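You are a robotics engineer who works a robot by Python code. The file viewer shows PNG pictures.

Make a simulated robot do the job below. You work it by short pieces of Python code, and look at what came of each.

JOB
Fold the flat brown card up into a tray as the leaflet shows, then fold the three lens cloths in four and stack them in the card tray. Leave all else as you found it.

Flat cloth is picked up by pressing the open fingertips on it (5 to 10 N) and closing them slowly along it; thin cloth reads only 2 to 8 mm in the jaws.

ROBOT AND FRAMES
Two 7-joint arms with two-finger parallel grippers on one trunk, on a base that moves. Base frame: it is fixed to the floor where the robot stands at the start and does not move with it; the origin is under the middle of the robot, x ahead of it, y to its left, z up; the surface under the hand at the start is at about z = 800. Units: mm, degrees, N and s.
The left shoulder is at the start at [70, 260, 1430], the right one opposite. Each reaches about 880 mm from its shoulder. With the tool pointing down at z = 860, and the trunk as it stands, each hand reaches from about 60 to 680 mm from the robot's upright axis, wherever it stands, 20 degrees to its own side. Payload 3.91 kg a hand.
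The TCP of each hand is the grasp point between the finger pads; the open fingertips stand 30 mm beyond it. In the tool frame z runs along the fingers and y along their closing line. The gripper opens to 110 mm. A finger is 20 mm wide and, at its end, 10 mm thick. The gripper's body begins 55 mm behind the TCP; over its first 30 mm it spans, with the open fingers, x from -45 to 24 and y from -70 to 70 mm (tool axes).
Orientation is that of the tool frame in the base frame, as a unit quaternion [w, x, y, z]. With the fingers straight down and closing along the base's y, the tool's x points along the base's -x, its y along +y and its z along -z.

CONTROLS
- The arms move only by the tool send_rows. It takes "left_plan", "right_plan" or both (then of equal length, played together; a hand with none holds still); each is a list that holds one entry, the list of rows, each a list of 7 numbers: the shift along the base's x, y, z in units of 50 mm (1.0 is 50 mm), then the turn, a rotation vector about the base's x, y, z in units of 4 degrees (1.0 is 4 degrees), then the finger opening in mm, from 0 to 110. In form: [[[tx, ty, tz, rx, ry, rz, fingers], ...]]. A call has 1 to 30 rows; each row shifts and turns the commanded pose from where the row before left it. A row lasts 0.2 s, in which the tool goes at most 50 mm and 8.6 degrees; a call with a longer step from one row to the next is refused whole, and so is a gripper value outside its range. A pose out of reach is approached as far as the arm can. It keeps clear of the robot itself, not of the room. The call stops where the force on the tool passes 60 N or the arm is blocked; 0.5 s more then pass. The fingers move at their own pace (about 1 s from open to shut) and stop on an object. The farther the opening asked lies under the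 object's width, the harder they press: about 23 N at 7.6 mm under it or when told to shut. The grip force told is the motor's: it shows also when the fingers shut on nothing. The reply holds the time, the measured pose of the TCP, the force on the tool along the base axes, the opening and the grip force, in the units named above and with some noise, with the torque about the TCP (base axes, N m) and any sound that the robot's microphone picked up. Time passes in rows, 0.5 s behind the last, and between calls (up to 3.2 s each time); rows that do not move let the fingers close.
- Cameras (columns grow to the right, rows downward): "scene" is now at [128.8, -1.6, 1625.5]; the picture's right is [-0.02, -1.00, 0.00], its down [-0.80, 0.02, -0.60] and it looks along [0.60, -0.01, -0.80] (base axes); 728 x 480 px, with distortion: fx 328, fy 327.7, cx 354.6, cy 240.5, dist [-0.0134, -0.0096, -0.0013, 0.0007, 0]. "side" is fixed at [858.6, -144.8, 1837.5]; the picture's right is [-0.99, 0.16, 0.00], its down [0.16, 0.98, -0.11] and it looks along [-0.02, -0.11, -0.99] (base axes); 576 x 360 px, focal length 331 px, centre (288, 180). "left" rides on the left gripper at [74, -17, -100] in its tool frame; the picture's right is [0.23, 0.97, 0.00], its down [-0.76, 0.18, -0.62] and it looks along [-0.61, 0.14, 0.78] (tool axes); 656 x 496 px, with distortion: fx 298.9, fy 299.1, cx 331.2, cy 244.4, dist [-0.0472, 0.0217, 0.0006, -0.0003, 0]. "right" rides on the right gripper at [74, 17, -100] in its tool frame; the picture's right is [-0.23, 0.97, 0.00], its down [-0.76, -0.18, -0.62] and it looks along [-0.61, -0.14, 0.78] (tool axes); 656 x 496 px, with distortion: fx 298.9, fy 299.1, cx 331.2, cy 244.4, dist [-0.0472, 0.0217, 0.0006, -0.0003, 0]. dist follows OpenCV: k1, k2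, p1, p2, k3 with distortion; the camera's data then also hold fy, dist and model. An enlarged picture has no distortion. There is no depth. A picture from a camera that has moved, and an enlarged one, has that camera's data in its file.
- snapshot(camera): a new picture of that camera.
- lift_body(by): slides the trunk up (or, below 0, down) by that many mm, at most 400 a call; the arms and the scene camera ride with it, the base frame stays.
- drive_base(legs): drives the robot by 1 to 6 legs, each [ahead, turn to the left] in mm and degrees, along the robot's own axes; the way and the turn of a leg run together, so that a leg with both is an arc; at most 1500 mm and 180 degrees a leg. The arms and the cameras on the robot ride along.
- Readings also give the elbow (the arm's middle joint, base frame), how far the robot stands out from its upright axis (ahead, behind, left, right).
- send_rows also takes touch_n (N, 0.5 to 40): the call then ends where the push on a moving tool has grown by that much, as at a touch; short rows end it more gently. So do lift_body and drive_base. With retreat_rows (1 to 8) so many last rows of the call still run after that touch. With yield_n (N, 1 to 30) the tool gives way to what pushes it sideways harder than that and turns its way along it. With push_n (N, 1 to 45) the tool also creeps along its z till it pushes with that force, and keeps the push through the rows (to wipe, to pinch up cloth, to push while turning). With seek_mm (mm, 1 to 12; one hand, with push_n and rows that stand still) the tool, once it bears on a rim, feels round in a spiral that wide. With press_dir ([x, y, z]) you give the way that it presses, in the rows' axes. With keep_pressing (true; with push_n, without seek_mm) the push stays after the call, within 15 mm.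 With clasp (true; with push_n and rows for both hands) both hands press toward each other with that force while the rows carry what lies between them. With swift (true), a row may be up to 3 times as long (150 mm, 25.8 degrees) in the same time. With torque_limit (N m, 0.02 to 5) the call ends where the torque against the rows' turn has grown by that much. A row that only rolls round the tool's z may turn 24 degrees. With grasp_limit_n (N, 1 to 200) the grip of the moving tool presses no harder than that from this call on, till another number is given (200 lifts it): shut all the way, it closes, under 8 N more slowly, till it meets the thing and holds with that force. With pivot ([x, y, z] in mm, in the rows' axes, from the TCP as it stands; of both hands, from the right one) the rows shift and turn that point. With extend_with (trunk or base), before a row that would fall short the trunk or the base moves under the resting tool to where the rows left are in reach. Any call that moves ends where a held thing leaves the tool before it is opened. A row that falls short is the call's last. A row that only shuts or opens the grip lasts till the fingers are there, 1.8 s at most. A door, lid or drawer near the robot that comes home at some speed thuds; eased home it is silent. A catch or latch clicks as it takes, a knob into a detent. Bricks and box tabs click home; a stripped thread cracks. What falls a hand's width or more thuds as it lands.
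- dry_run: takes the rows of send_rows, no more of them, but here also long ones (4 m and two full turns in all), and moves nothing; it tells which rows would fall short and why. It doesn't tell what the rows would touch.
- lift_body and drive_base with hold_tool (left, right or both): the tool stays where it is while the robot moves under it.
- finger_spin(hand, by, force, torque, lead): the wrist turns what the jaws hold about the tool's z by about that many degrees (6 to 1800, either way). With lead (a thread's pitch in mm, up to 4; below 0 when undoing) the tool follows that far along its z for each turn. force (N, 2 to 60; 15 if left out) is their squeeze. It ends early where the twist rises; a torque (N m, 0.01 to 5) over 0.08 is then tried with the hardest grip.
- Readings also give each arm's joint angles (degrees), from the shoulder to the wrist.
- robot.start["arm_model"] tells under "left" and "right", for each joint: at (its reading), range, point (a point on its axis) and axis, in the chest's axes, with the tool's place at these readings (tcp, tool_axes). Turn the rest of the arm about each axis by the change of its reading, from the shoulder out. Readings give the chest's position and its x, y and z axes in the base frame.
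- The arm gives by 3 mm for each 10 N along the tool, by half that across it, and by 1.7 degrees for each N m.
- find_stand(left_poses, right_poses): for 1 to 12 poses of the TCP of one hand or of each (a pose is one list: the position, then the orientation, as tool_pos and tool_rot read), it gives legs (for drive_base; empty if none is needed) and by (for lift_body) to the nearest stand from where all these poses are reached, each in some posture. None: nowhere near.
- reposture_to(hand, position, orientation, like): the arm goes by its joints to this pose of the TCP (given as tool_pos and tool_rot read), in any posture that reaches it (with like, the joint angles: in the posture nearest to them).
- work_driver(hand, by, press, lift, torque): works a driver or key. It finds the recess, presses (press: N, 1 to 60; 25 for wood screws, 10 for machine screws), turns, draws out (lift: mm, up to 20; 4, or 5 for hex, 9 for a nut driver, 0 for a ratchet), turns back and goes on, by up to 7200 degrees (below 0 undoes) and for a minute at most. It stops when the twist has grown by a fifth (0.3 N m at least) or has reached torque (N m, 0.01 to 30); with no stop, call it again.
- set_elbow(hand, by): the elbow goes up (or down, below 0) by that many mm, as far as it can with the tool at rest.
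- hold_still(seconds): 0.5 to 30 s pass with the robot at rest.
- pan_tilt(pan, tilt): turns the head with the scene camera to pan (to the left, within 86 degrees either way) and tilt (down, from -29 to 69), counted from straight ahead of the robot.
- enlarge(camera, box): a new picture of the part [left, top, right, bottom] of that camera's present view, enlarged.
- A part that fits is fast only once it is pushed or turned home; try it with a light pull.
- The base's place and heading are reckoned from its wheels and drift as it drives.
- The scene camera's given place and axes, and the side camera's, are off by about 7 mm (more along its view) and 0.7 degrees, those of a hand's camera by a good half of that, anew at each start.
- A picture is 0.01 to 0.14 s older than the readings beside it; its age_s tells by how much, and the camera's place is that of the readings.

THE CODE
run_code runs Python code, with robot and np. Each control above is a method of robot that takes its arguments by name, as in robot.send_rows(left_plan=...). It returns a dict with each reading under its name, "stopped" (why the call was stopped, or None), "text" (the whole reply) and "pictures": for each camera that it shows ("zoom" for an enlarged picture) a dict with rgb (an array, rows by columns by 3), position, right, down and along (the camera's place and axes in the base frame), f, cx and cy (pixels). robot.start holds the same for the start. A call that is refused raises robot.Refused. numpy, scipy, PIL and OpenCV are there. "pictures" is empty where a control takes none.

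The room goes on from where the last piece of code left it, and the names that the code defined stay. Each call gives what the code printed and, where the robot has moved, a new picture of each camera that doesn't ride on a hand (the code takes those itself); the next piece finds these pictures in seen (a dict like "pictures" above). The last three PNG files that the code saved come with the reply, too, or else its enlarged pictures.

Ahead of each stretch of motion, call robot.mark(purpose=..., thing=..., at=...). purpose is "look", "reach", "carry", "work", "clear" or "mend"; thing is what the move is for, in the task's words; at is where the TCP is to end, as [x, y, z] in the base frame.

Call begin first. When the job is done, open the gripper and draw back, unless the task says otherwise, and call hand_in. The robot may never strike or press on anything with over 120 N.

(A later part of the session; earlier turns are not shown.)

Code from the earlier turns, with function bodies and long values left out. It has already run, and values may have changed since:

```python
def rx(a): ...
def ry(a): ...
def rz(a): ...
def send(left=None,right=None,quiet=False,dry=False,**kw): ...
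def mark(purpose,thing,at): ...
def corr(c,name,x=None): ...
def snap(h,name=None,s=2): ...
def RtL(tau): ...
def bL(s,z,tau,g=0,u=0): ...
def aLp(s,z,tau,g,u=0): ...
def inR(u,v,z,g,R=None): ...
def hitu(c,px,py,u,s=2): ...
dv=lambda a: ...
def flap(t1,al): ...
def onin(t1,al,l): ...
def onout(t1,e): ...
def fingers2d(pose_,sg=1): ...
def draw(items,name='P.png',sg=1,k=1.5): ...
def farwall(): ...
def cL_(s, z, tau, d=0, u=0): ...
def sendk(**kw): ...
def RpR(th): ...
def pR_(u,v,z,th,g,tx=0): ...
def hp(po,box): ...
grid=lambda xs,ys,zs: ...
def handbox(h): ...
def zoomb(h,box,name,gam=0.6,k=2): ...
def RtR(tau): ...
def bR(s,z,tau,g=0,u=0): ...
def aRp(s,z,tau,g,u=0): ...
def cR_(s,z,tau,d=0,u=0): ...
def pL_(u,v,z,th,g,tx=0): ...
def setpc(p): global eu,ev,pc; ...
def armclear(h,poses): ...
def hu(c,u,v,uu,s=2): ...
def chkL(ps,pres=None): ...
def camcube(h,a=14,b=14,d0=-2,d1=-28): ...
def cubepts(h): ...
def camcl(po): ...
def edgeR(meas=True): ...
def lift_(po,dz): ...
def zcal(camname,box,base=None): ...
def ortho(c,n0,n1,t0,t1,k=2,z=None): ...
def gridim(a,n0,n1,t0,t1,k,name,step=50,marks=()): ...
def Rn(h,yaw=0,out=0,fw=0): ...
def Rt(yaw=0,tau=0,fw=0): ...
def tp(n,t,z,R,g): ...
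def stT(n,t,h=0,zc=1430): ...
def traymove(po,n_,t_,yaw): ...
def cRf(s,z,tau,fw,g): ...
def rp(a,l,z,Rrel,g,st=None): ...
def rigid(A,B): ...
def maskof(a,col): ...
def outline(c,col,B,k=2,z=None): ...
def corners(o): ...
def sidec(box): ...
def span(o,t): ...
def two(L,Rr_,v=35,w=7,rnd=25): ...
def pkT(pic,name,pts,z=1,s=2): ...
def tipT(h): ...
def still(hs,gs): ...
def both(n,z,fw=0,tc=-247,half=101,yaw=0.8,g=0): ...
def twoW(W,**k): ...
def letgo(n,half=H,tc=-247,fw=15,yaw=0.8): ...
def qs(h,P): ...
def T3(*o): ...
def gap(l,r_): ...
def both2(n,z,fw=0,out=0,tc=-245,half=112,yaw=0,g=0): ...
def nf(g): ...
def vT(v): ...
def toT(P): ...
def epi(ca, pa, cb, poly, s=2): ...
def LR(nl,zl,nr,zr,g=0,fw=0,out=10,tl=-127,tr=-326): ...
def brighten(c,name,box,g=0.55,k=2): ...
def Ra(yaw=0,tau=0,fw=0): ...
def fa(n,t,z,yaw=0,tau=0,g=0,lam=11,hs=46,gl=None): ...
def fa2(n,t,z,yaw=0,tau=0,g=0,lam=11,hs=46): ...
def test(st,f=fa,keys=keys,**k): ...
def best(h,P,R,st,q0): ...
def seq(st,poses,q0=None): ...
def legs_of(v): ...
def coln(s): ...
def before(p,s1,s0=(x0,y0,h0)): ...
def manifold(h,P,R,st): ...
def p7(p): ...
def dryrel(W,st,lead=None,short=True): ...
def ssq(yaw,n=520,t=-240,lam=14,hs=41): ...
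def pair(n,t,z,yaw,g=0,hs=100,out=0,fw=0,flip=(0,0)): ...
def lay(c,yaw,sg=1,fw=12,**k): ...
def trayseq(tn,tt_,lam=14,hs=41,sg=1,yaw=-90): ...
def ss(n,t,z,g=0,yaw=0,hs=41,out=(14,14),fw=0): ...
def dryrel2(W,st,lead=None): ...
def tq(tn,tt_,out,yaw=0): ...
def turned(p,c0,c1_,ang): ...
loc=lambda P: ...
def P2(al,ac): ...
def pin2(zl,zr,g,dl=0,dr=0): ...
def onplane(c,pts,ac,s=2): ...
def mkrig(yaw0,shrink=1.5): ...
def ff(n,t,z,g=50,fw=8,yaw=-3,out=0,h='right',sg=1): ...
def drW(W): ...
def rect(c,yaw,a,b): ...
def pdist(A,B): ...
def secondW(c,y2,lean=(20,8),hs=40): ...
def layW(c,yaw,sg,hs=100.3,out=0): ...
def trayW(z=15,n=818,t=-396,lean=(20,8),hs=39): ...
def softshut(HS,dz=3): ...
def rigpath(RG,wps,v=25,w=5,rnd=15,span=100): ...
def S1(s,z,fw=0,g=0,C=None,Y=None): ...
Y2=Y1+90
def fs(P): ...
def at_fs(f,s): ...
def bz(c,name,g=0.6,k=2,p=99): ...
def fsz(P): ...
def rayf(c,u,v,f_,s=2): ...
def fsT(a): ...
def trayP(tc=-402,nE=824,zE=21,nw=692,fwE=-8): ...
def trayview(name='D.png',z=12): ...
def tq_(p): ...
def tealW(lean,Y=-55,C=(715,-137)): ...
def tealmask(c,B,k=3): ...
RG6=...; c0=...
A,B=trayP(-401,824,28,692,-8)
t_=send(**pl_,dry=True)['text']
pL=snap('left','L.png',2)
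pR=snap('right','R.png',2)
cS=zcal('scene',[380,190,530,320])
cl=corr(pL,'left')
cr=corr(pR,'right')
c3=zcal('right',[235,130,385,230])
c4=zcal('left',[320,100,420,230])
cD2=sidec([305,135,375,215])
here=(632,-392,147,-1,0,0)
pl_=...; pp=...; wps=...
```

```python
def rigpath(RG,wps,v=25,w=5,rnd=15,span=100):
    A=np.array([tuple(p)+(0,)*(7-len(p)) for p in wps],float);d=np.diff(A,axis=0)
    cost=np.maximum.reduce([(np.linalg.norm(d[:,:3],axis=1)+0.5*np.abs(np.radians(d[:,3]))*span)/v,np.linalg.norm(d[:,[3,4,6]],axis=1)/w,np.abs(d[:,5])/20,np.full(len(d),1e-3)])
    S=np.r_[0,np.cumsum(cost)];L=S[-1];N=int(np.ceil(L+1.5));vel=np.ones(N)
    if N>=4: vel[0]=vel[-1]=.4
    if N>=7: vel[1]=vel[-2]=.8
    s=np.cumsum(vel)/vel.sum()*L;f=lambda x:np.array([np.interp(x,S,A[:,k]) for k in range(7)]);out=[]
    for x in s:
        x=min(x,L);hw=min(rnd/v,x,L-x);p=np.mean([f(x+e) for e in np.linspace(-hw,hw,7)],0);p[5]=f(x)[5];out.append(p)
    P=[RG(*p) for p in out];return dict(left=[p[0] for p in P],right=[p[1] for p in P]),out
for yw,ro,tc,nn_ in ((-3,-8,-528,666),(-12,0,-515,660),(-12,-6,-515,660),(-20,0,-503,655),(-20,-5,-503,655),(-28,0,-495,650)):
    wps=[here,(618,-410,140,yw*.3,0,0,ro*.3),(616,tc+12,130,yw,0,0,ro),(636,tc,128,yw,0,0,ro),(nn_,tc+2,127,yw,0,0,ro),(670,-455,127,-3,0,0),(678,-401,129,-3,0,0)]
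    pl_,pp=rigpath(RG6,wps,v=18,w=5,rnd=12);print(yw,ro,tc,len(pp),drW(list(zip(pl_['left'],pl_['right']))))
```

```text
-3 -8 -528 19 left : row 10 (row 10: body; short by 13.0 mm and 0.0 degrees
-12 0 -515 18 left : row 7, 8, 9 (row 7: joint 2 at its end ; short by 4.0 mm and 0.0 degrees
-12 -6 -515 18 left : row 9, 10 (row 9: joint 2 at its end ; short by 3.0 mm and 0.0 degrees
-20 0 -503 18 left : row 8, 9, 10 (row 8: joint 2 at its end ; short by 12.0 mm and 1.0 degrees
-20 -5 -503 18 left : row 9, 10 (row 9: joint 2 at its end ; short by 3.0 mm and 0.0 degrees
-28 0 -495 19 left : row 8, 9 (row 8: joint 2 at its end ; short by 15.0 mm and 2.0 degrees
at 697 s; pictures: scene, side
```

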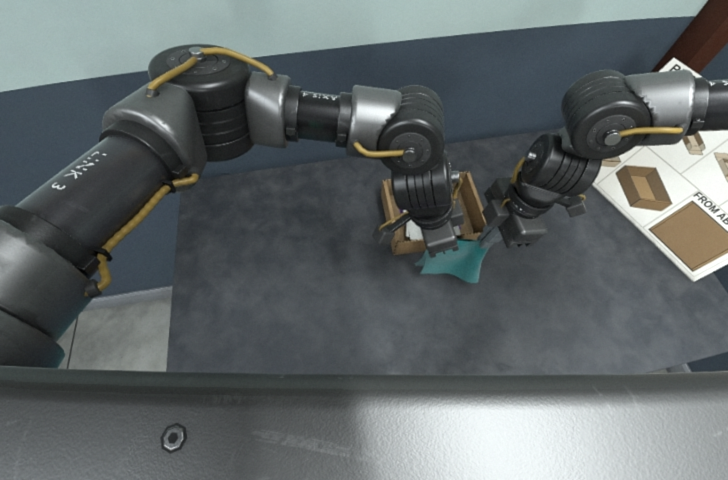

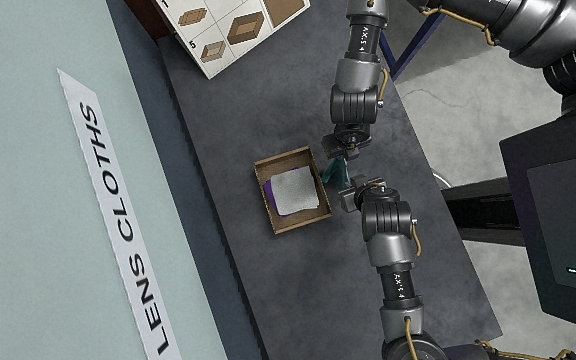

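```python
for yw,ro,fw,tc,nn_ in ((-3,-8,0,-515,666),(-8,-9,0,-508,663),(-8,-9,-4,-508,660),(-12,-10,-4,-503,658),(-6,-12,-3,-508,662)):
    wps=[here,(618,-410,140,yw*.3,0,0,ro*.3),(612,tc+14,134,yw,fw,0,ro),(632,tc,132,yw,fw,0,ro),(nn_,tc+2,131,yw,fw,0,ro),(670,-455,129,-3,0,0,ro*.5),(678,-401,129,-3,0,0)]
    pl_,pp=rigpath(RG6,wps,v=18,w=5,rnd=12)
    M=rz(yw+1)@ry(fw)@rx(ro);tip=np.array([nn_,tc+2,131])+M@[59,-3,-81];low=np.array([nn_,tc+2,131])+M@[-3,63,-116]
    print(yw,ro,fw,tc,'tip',tip.round(),'lowest',low.round(),len(pp),drW(list(zip(pl_['left'],pl_['right']))))
```

```text
-3 -8 0 -515 tip [ 724. -529.   51.] lowest [ 665. -467.    7.] 18 every row is in reach
-8 -9 0 -508 tip [ 720. -529.   51.] lowest [ 665. -462.    7.] 18 every row is in reach
-8 -9 -4 -508 tip [ 722. -529.   56.] lowest [ 671. -463.    7.] 17 every row is in reach
-12 -10 -4 -503 tip [ 718. -530.   56.] lowest [ 672. -461.    6.] 17 every row is in reach
-6 -12 -3 -508 tip [ 723. -531.   56.] lowest [ 669. -469.    4.] 17 every row is in reach
at 697 s; pictures: scene, side
```

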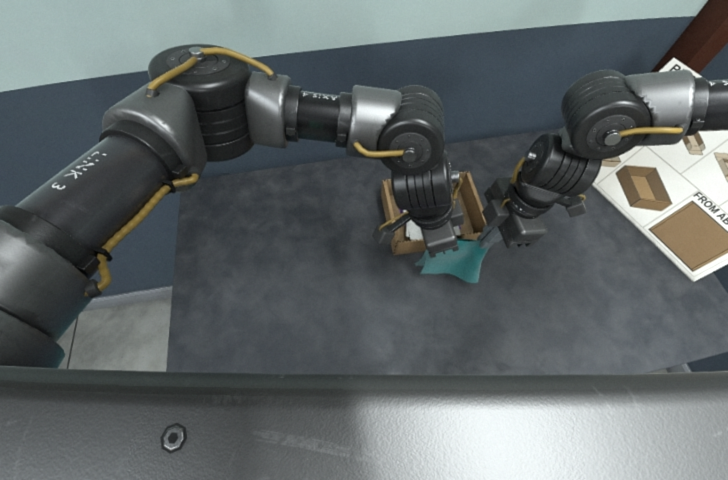

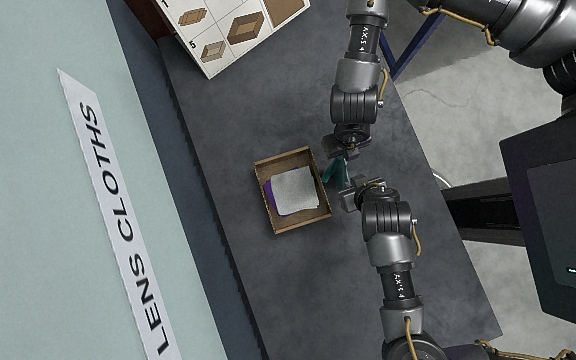

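```python
yw,ro,fw,tc,nn_=-5,-8,0,-513,665
hook=(nn_,tc+1,131,yw,fw,0,ro)
wps=[here,(616,-412,141,yw*.3,0,0,ro*.3),(611,tc+14,134,yw,fw,0,ro),(632,tc,132,yw,fw,0,ro),hook]
pl_,pp=rigpath(RG6,wps,v=18,w=5,rnd=12)
t_=send(**pl_,dry=True)['text'];assert t_.startswith('every')
mark('mend','teal lens cloth: unroll the curled end',pl_['right'][-1][0])
r=send(**pl_)
pL=snap('left','L.png',2);pR=snap('right','R.png',2)
cD2=sidec([285,115,365,195]);bz(cD2,'D.png',0.6)
```

```text
every row is in reach
t 699.9 stopped: None
  left [ 751.9 -313.2  953.2] z [0.058, -0.465, -0.883] F [-0.5, -0.2, -0.2] M [0.01, -0.07, 0.04] w 5.5 g 2.6 q [74.3, -21.8, -99.3, 56.0, -51.1, -6.2, 79.4] el [670.0, 30.0, 1237.0]
  right [ 756.  -409.6  965. ] z [0.002, 0.006, -1.0] F [0.3, -0.7, 0.8] M [0.1, 0.02, 0.02] w 2.3 g 2.0 q [92.9, 47.4, -117.7, 106.6, -64.5, -5.2, 52.0] el [633.0, -582.0, 1333.0]
  > left joints allow a turn about the tool's z of: [260.0, -100.0]
  > right joints allow a turn about the tool's z of: [120.0, -230.0]
  > stops so far: 6, the hardest at 78 N
at 700 s; pictures: scene, side, L.png, R.png, D.png
```

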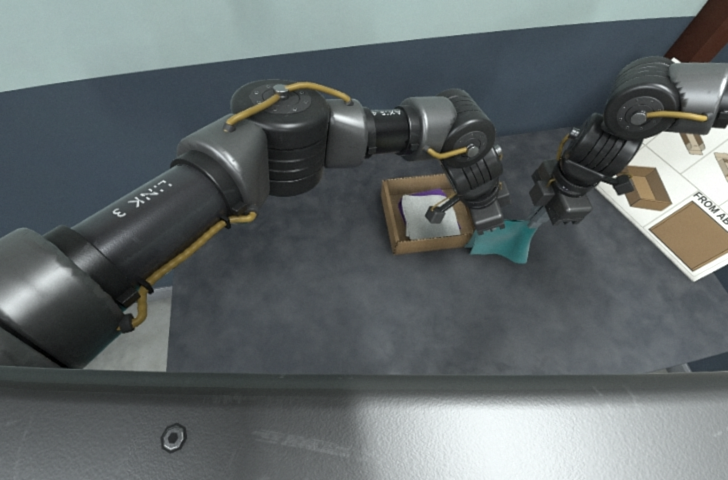

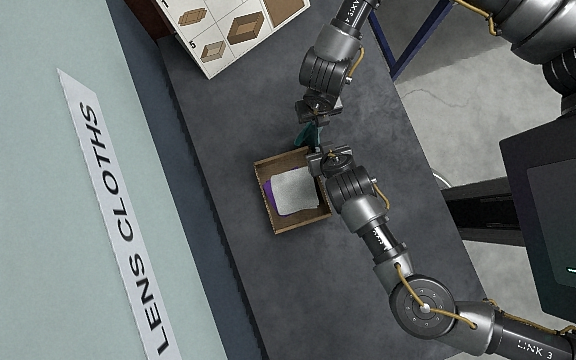

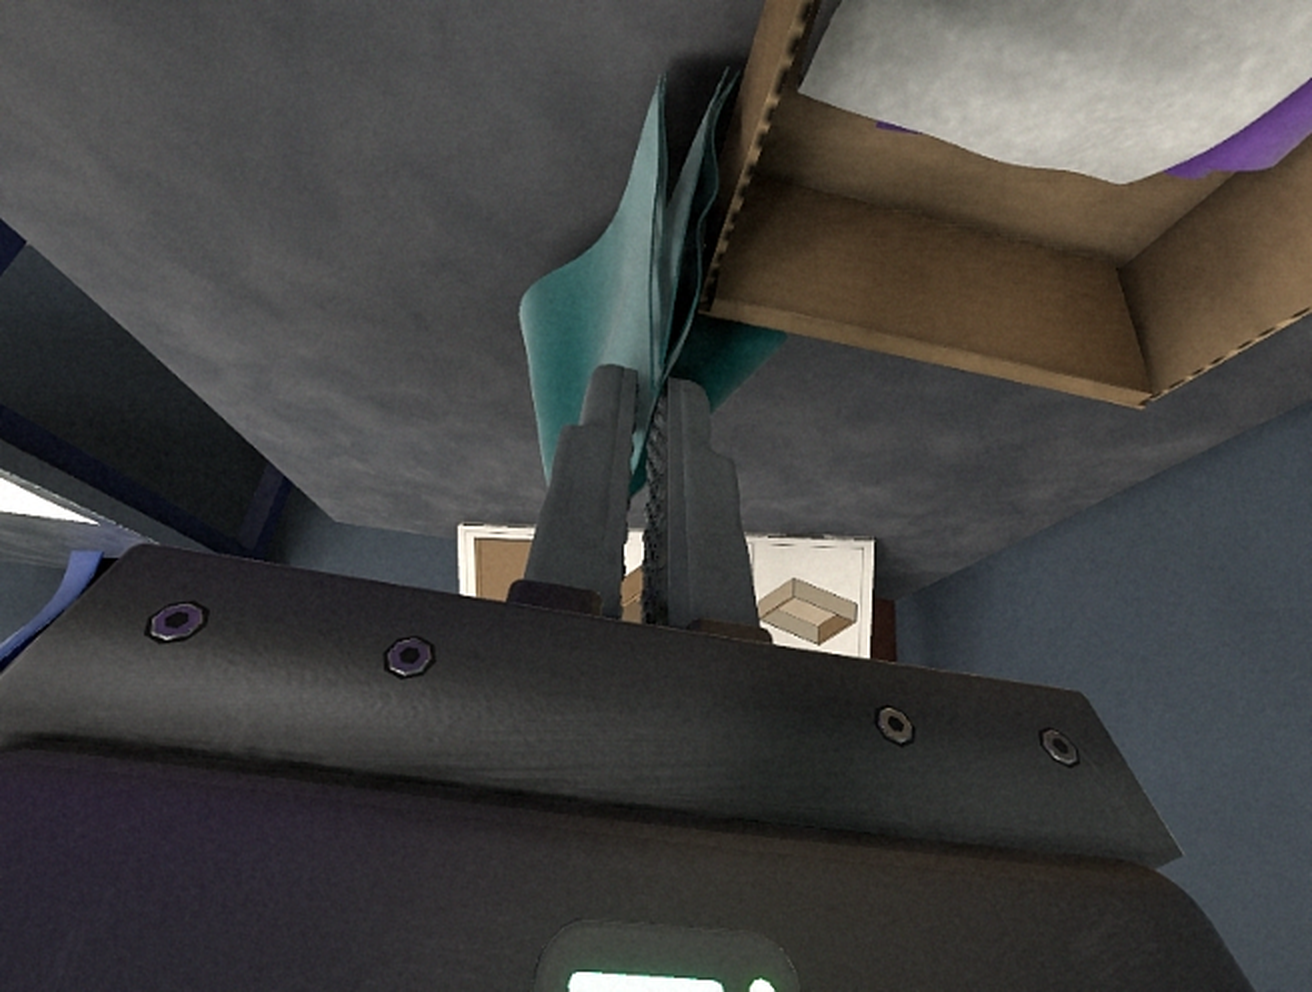

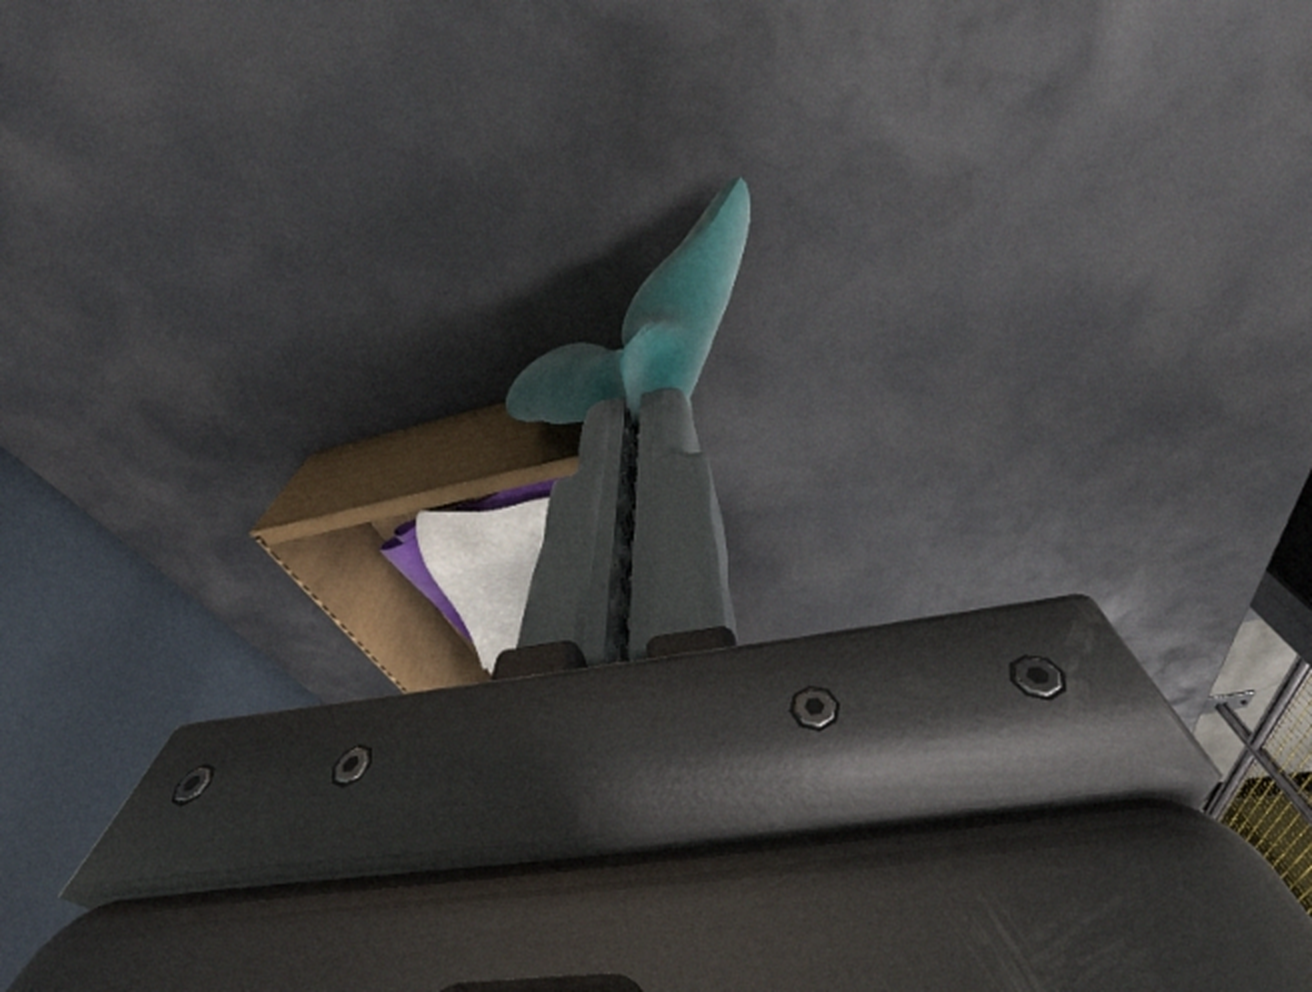

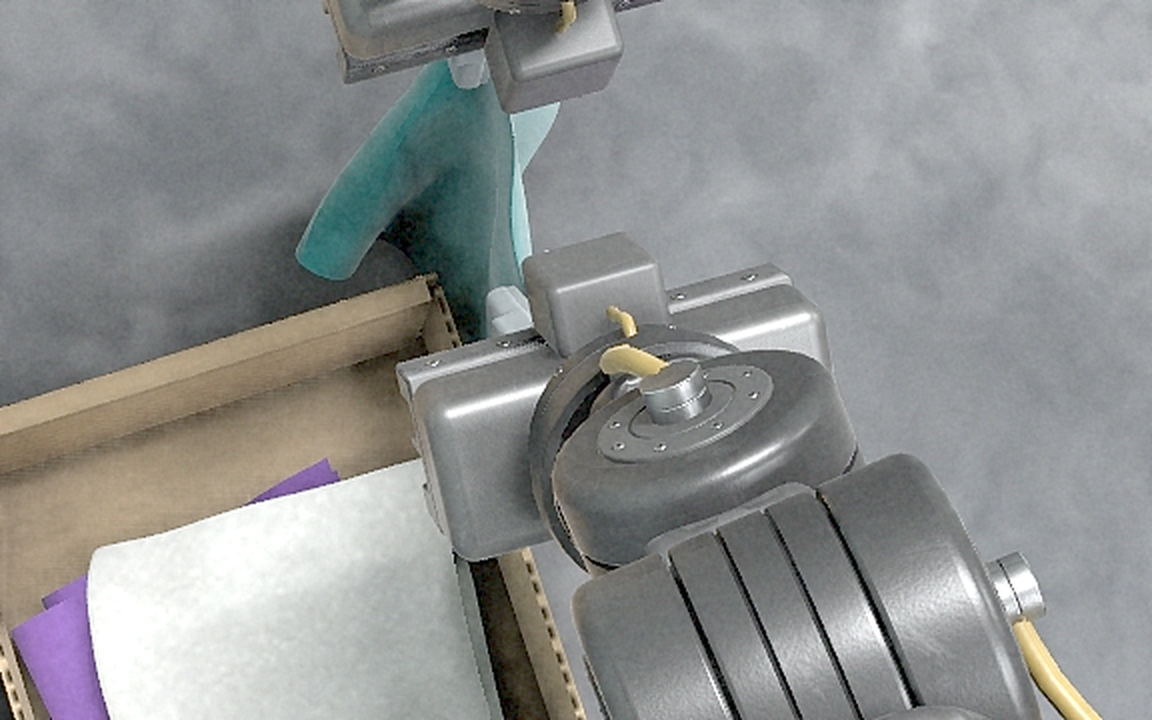

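```python
endp=(683,-401,126,-3,0,0,0)
wps=[hook,(670,-480,128,-4,0,0,-6),(676,-440,126,-3,0,0,-2),endp]
pl_,pp=rigpath(RG6,wps,v=12,w=5,rnd=12)
t_=send(**pl_,dry=True)['text'];assert t_.startswith('every')
mark('mend','teal lens cloth: unroll the curled end',pl_['right'][-1][0])
r=send(**pl_)
pL=snap('left','L.png',2);pR=snap('right','R.png',2)
cS=zcal('scene',[380,160,530,290]);bz(cS,'S.png',0.7,2)
```

```text
every row is in reach
t 703.2 stopped: None
  left [ 745.6 -203.9  955.3] z [0.051, -0.336, -0.941] F [-0.3, -0.6, 0.2] M [0.05, -0.04, 0.02] w 5.5 g 2.9 q [77.2, -8.3, -98.3, 77.5, -60.6, -11.6, 89.2] el [702.0, 114.0, 1247.0]
  right [ 753.5 -301.5  954.4] z [-0.014, 0.139, -0.99] F [0.1, 0.0, 1.1] M [0.02, 0.0, 0.02] w 2.3 g 1.9 q [88.6, 38.2, -113.5, 107.4, -59.8, -4.4, 59.8] el [670.0, -533.0, 1314.0]
  > left joints allow a turn about the tool's z of: [290.0, -100.0]
  > right joints allow a turn about the tool's z of: [110.0, -240.0]
  > stops so far: 6, the hardest at 78 N
at 703 s; pictures: scene, side, L.png, R.png, S.png
```

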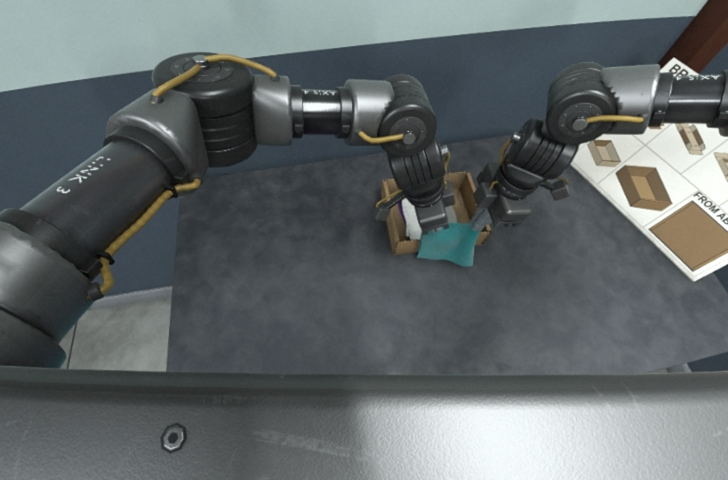

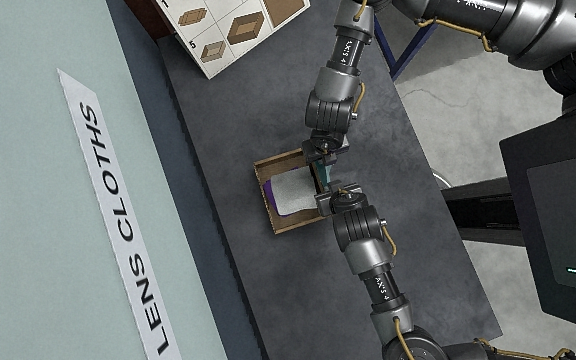

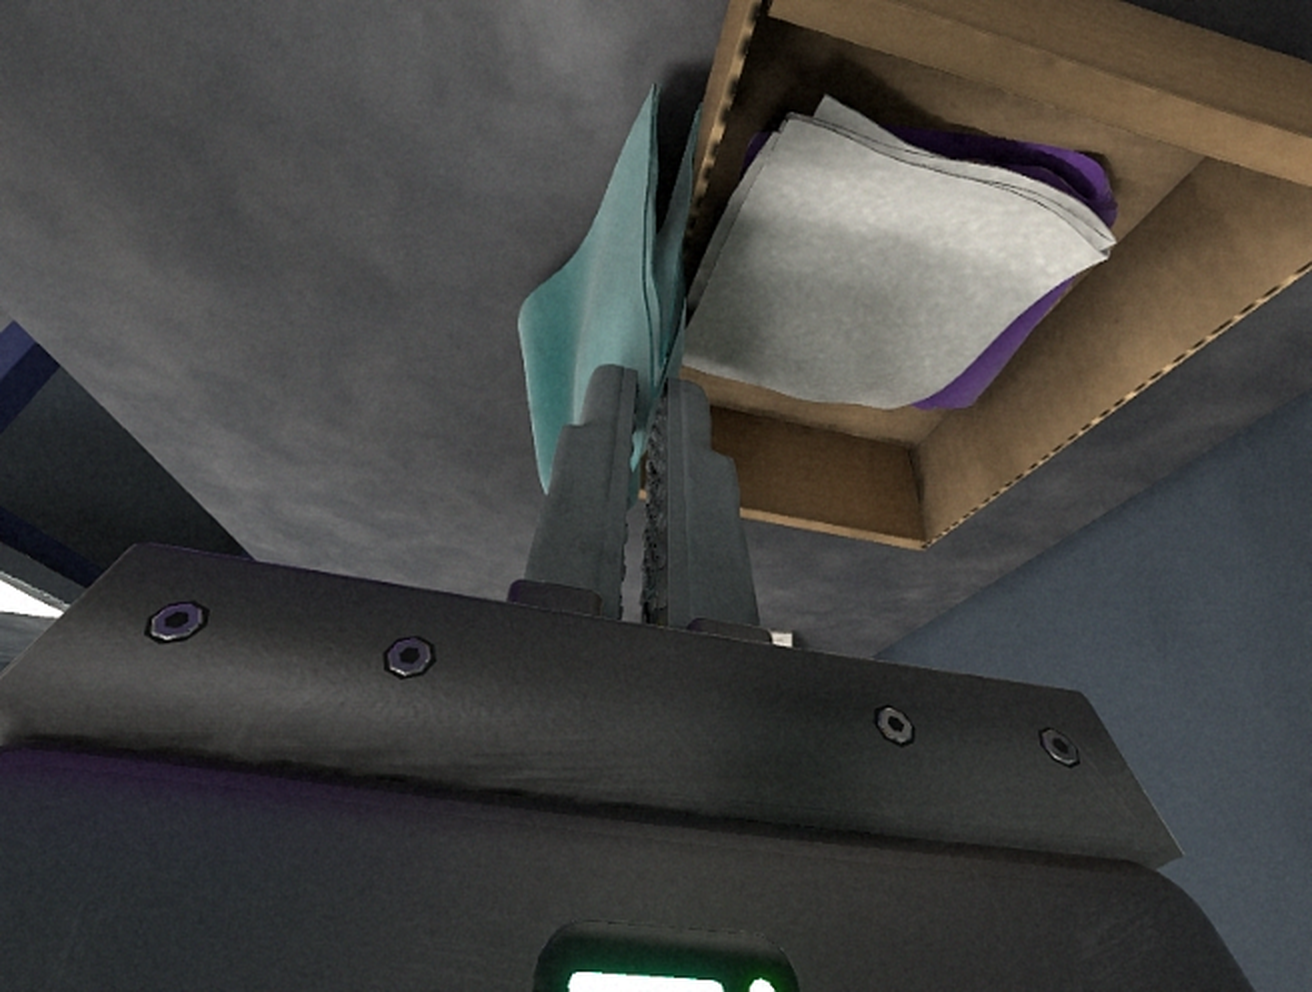

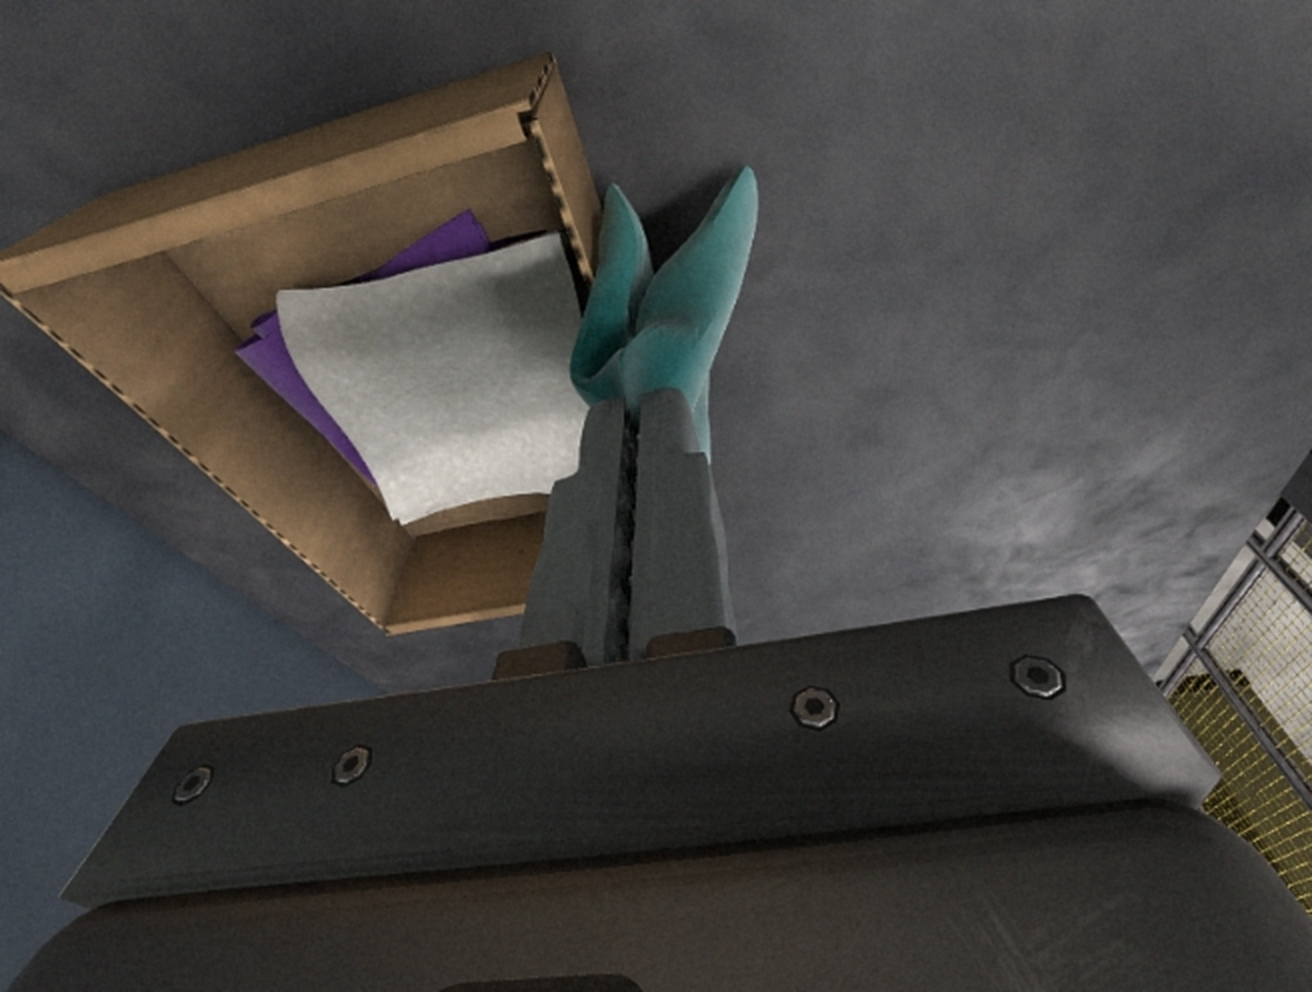

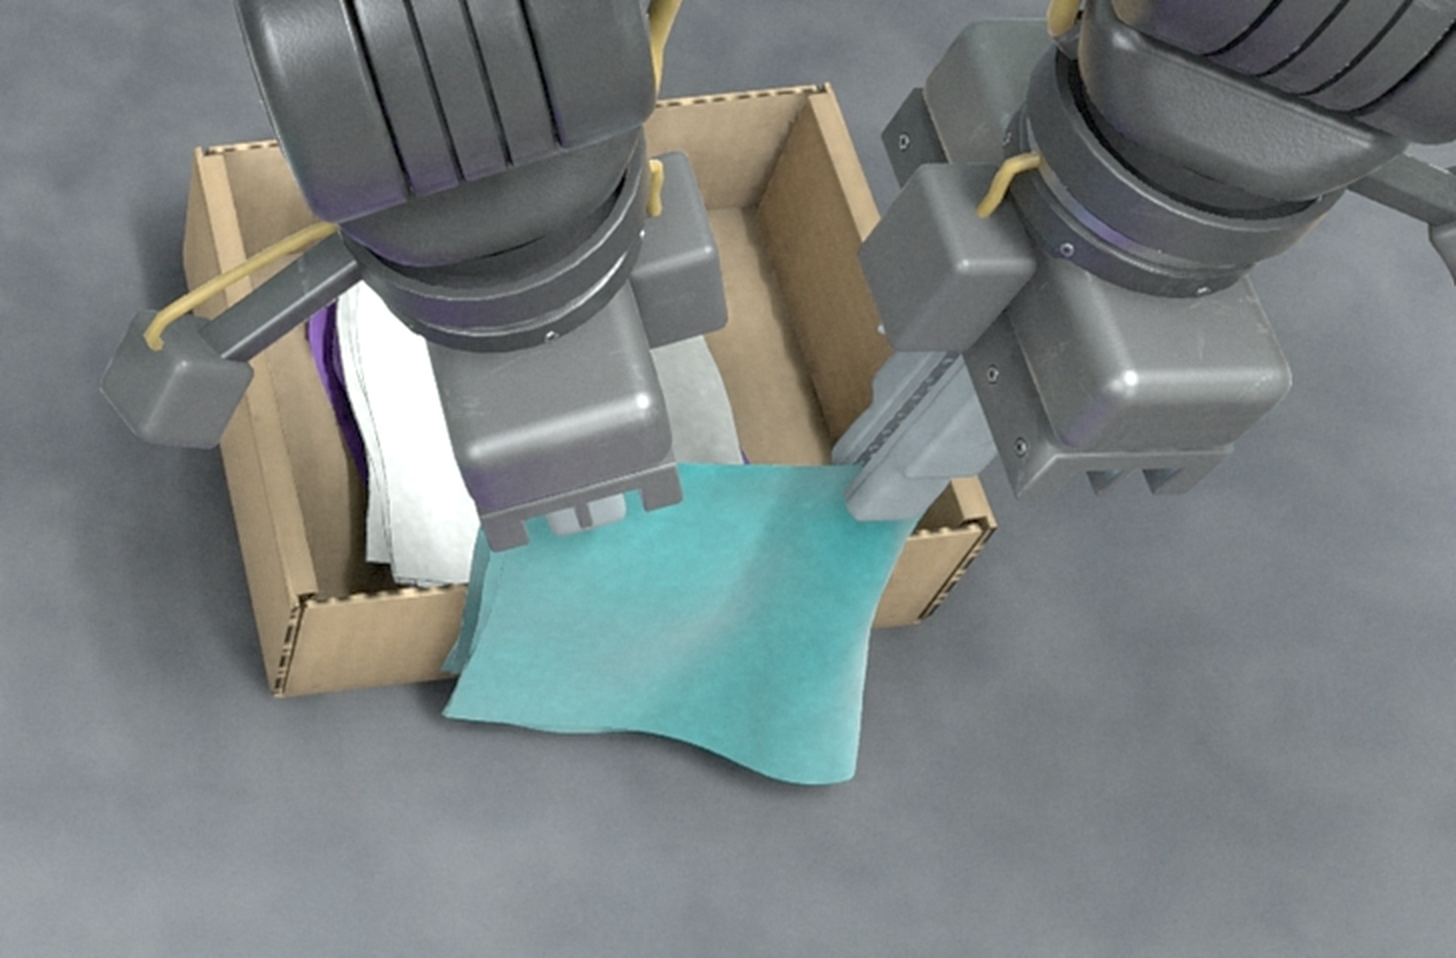

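```python
zE=33
fin=(824,-399,zE,-3,-8,0)
wps=[endp,(720,-401,130,-3,0,0),(750,-401,112,-3,0,0),(767,-400,87,-3,-1,0),(781,-400,63,-3,-2,0),(806,-399,45,-3,-5,0),fin]
pl_,pp=rigpath(RG6,wps,v=14,w=5,rnd=12)
t_=send(**pl_,dry=True)['text'];assert t_.startswith('every')
mark('carry','teal lens cloth',pl_['right'][-1][0])
r=send(**pl_)
print(tipT('left'),tipT('right'))
pL=snap('left','L.png',2);pR=snap('right','R.png',2);cD2=trayview(z=25)
```

```text
every row is in reach
t 706.8 stopped: None
  left [ 879.  -174.6  863.1] z [0.18, -0.316, -0.932] F [-0.5, -0.6, 0.1] M [0.05, -0.03, 0.03] w 5.5 g 3.5 q [69.7, -18.2, -110.1, 31.0, -45.5, 4.1, 59.9] el [668.0, 53.0, 1204.0]
  right [ 887.7 -271.7  860.6] z [0.116, 0.16, -0.98] F [0.1, -0.5, 1.2] M [0.06, 0.04, 0.04] w 2.5 g 2.1 q [77.6, 22.7, -115.2, 67.7, -46.8, 1.2, 39.9] el [702.0, -441.0, 1246.0]
  > left joints allow a turn about the tool's z of: [260.0, -180.0]
  > right joints allow a turn about the tool's z of: [360.0, -230.0]
  > stops so far: 6, the hardest at 78 N
[ 829.3 -358.1   35.2] [ 819.3 -440.6   31.2]
at 707 s; pictures: scene, side, L.png, R.png, D.png
```

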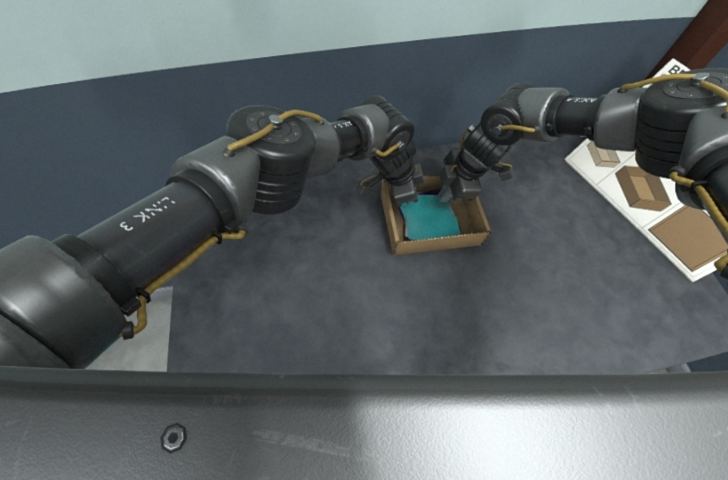

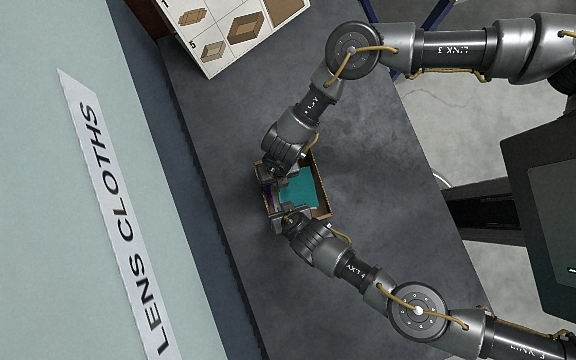

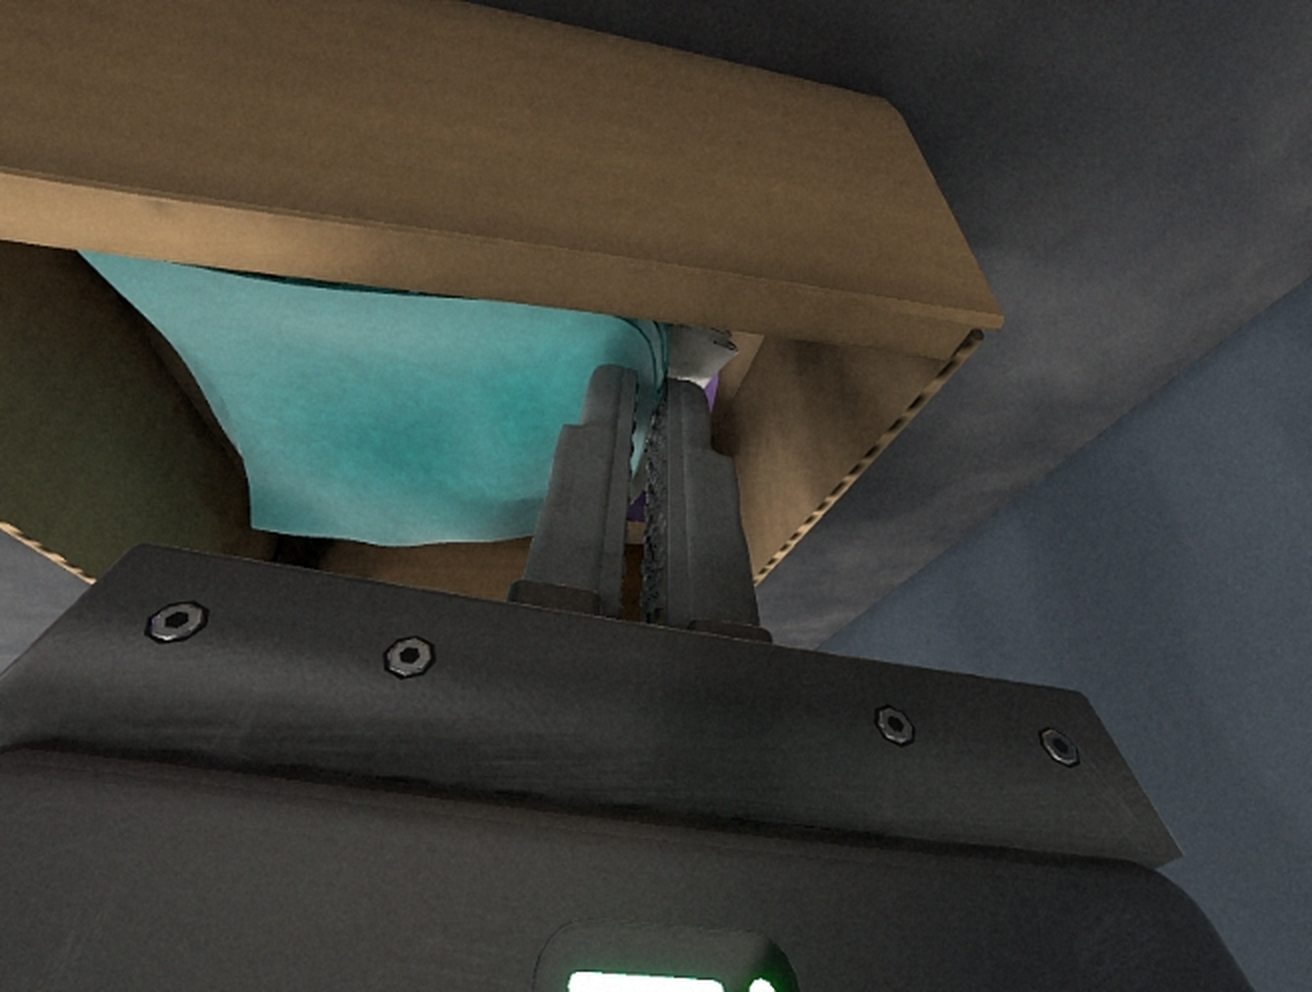

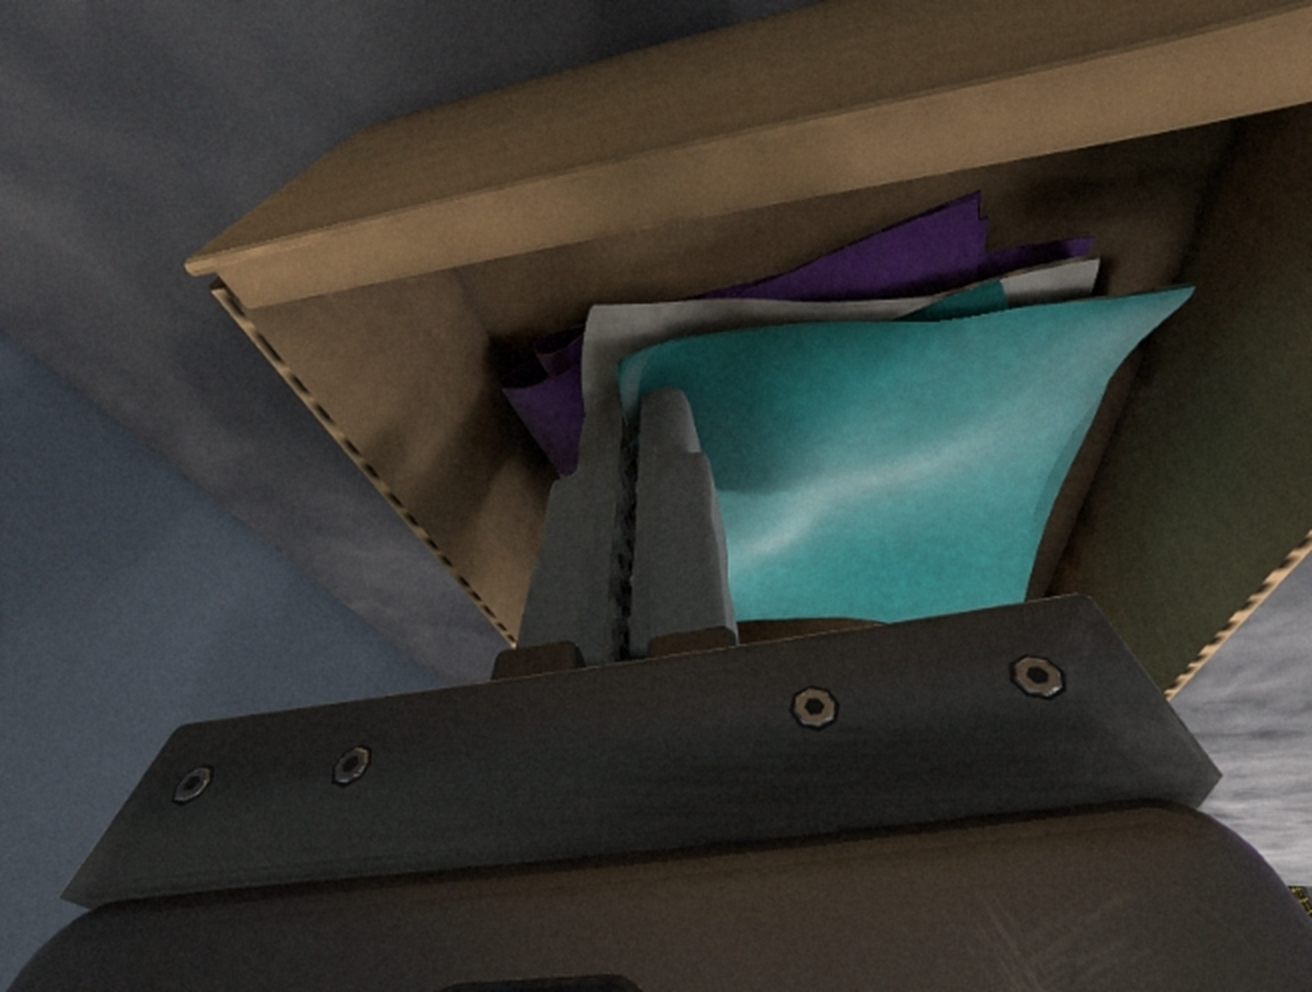

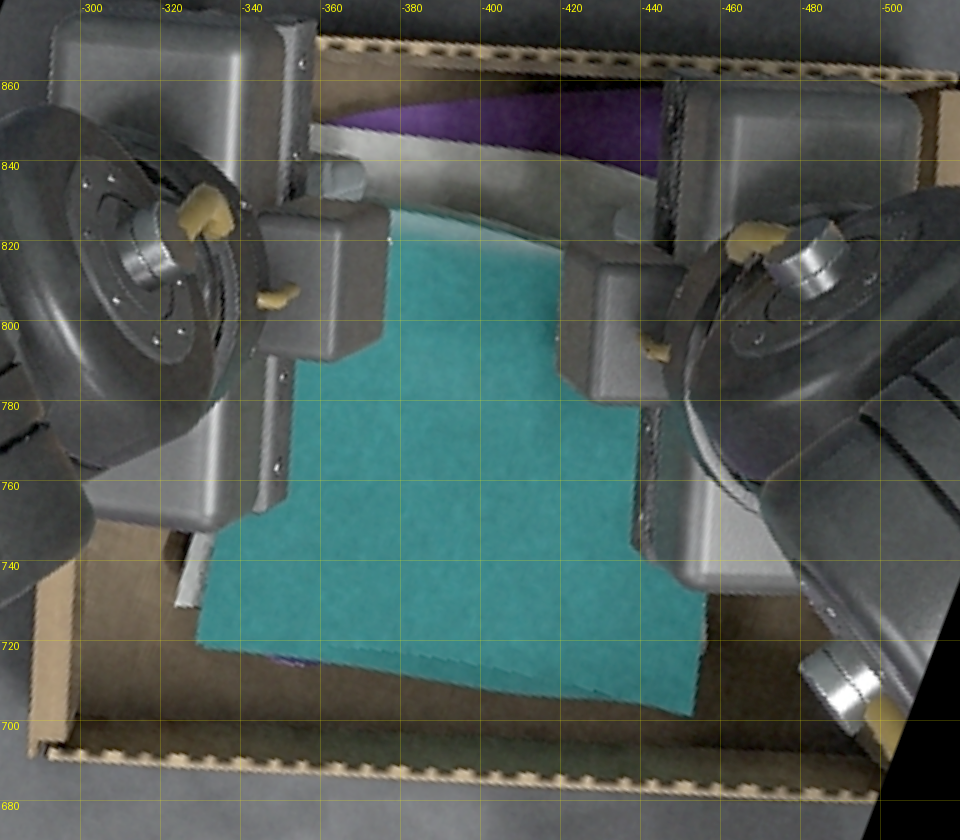

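```python
B=[(824+d,-399,z,-3,-8,g) for d,z,g in ((3,zE,13),(9,zE,24),(9,zE,24),(11,zE+14,24),(10,zE+38,26),(2,100,30))]
rel=[RG6(*p) for p in B]
t_=send(left=[w[0] for w in rel],right=[w[1] for w in rel],dry=True)['text'];assert t_.startswith('every')
mark('clear','teal lens cloth',rel[-1][1][0])
r=send(left=[w[0] for w in rel],right=[w[1] for w in rel])
pL=snap('left','L.png',2);pR=snap('right','R.png',2);cD2=trayview(z=25)
```

```text
every row is in reach
t 709.2 stopped: None
  left [ 881.4 -174.3  929.8] z [0.183, -0.313, -0.932] F [-0.1, -0.4, -0.1] M [0.06, -0.01, 0.01] w 30.6 g 0.1 q [77.5, -12.7, -104.6, 46.5, -51.8, -0.7, 66.5] el [695.0, 87.0, 1247.0]
  right [ 889.9 -271.3  927. ] z [0.116, 0.16, -0.98] F [0.3, -0.7, 0.8] M [0.08, 0.04, 0.04] w 30.4 g 0.0 q [85.4, 25.6, -114.3, 76.5, -52.0, 1.9, 44.8] el [705.0, -459.0, 1292.0]
  > left joints allow a turn about the tool's z of: [270.0, -170.0]
  > right joints allow a turn about the tool's z of: [140.0, -230.0]
  > stops so far: 6, the hardest at 78 N
at 709 s; pictures: scene, side, L.png, R.png, D.png
```

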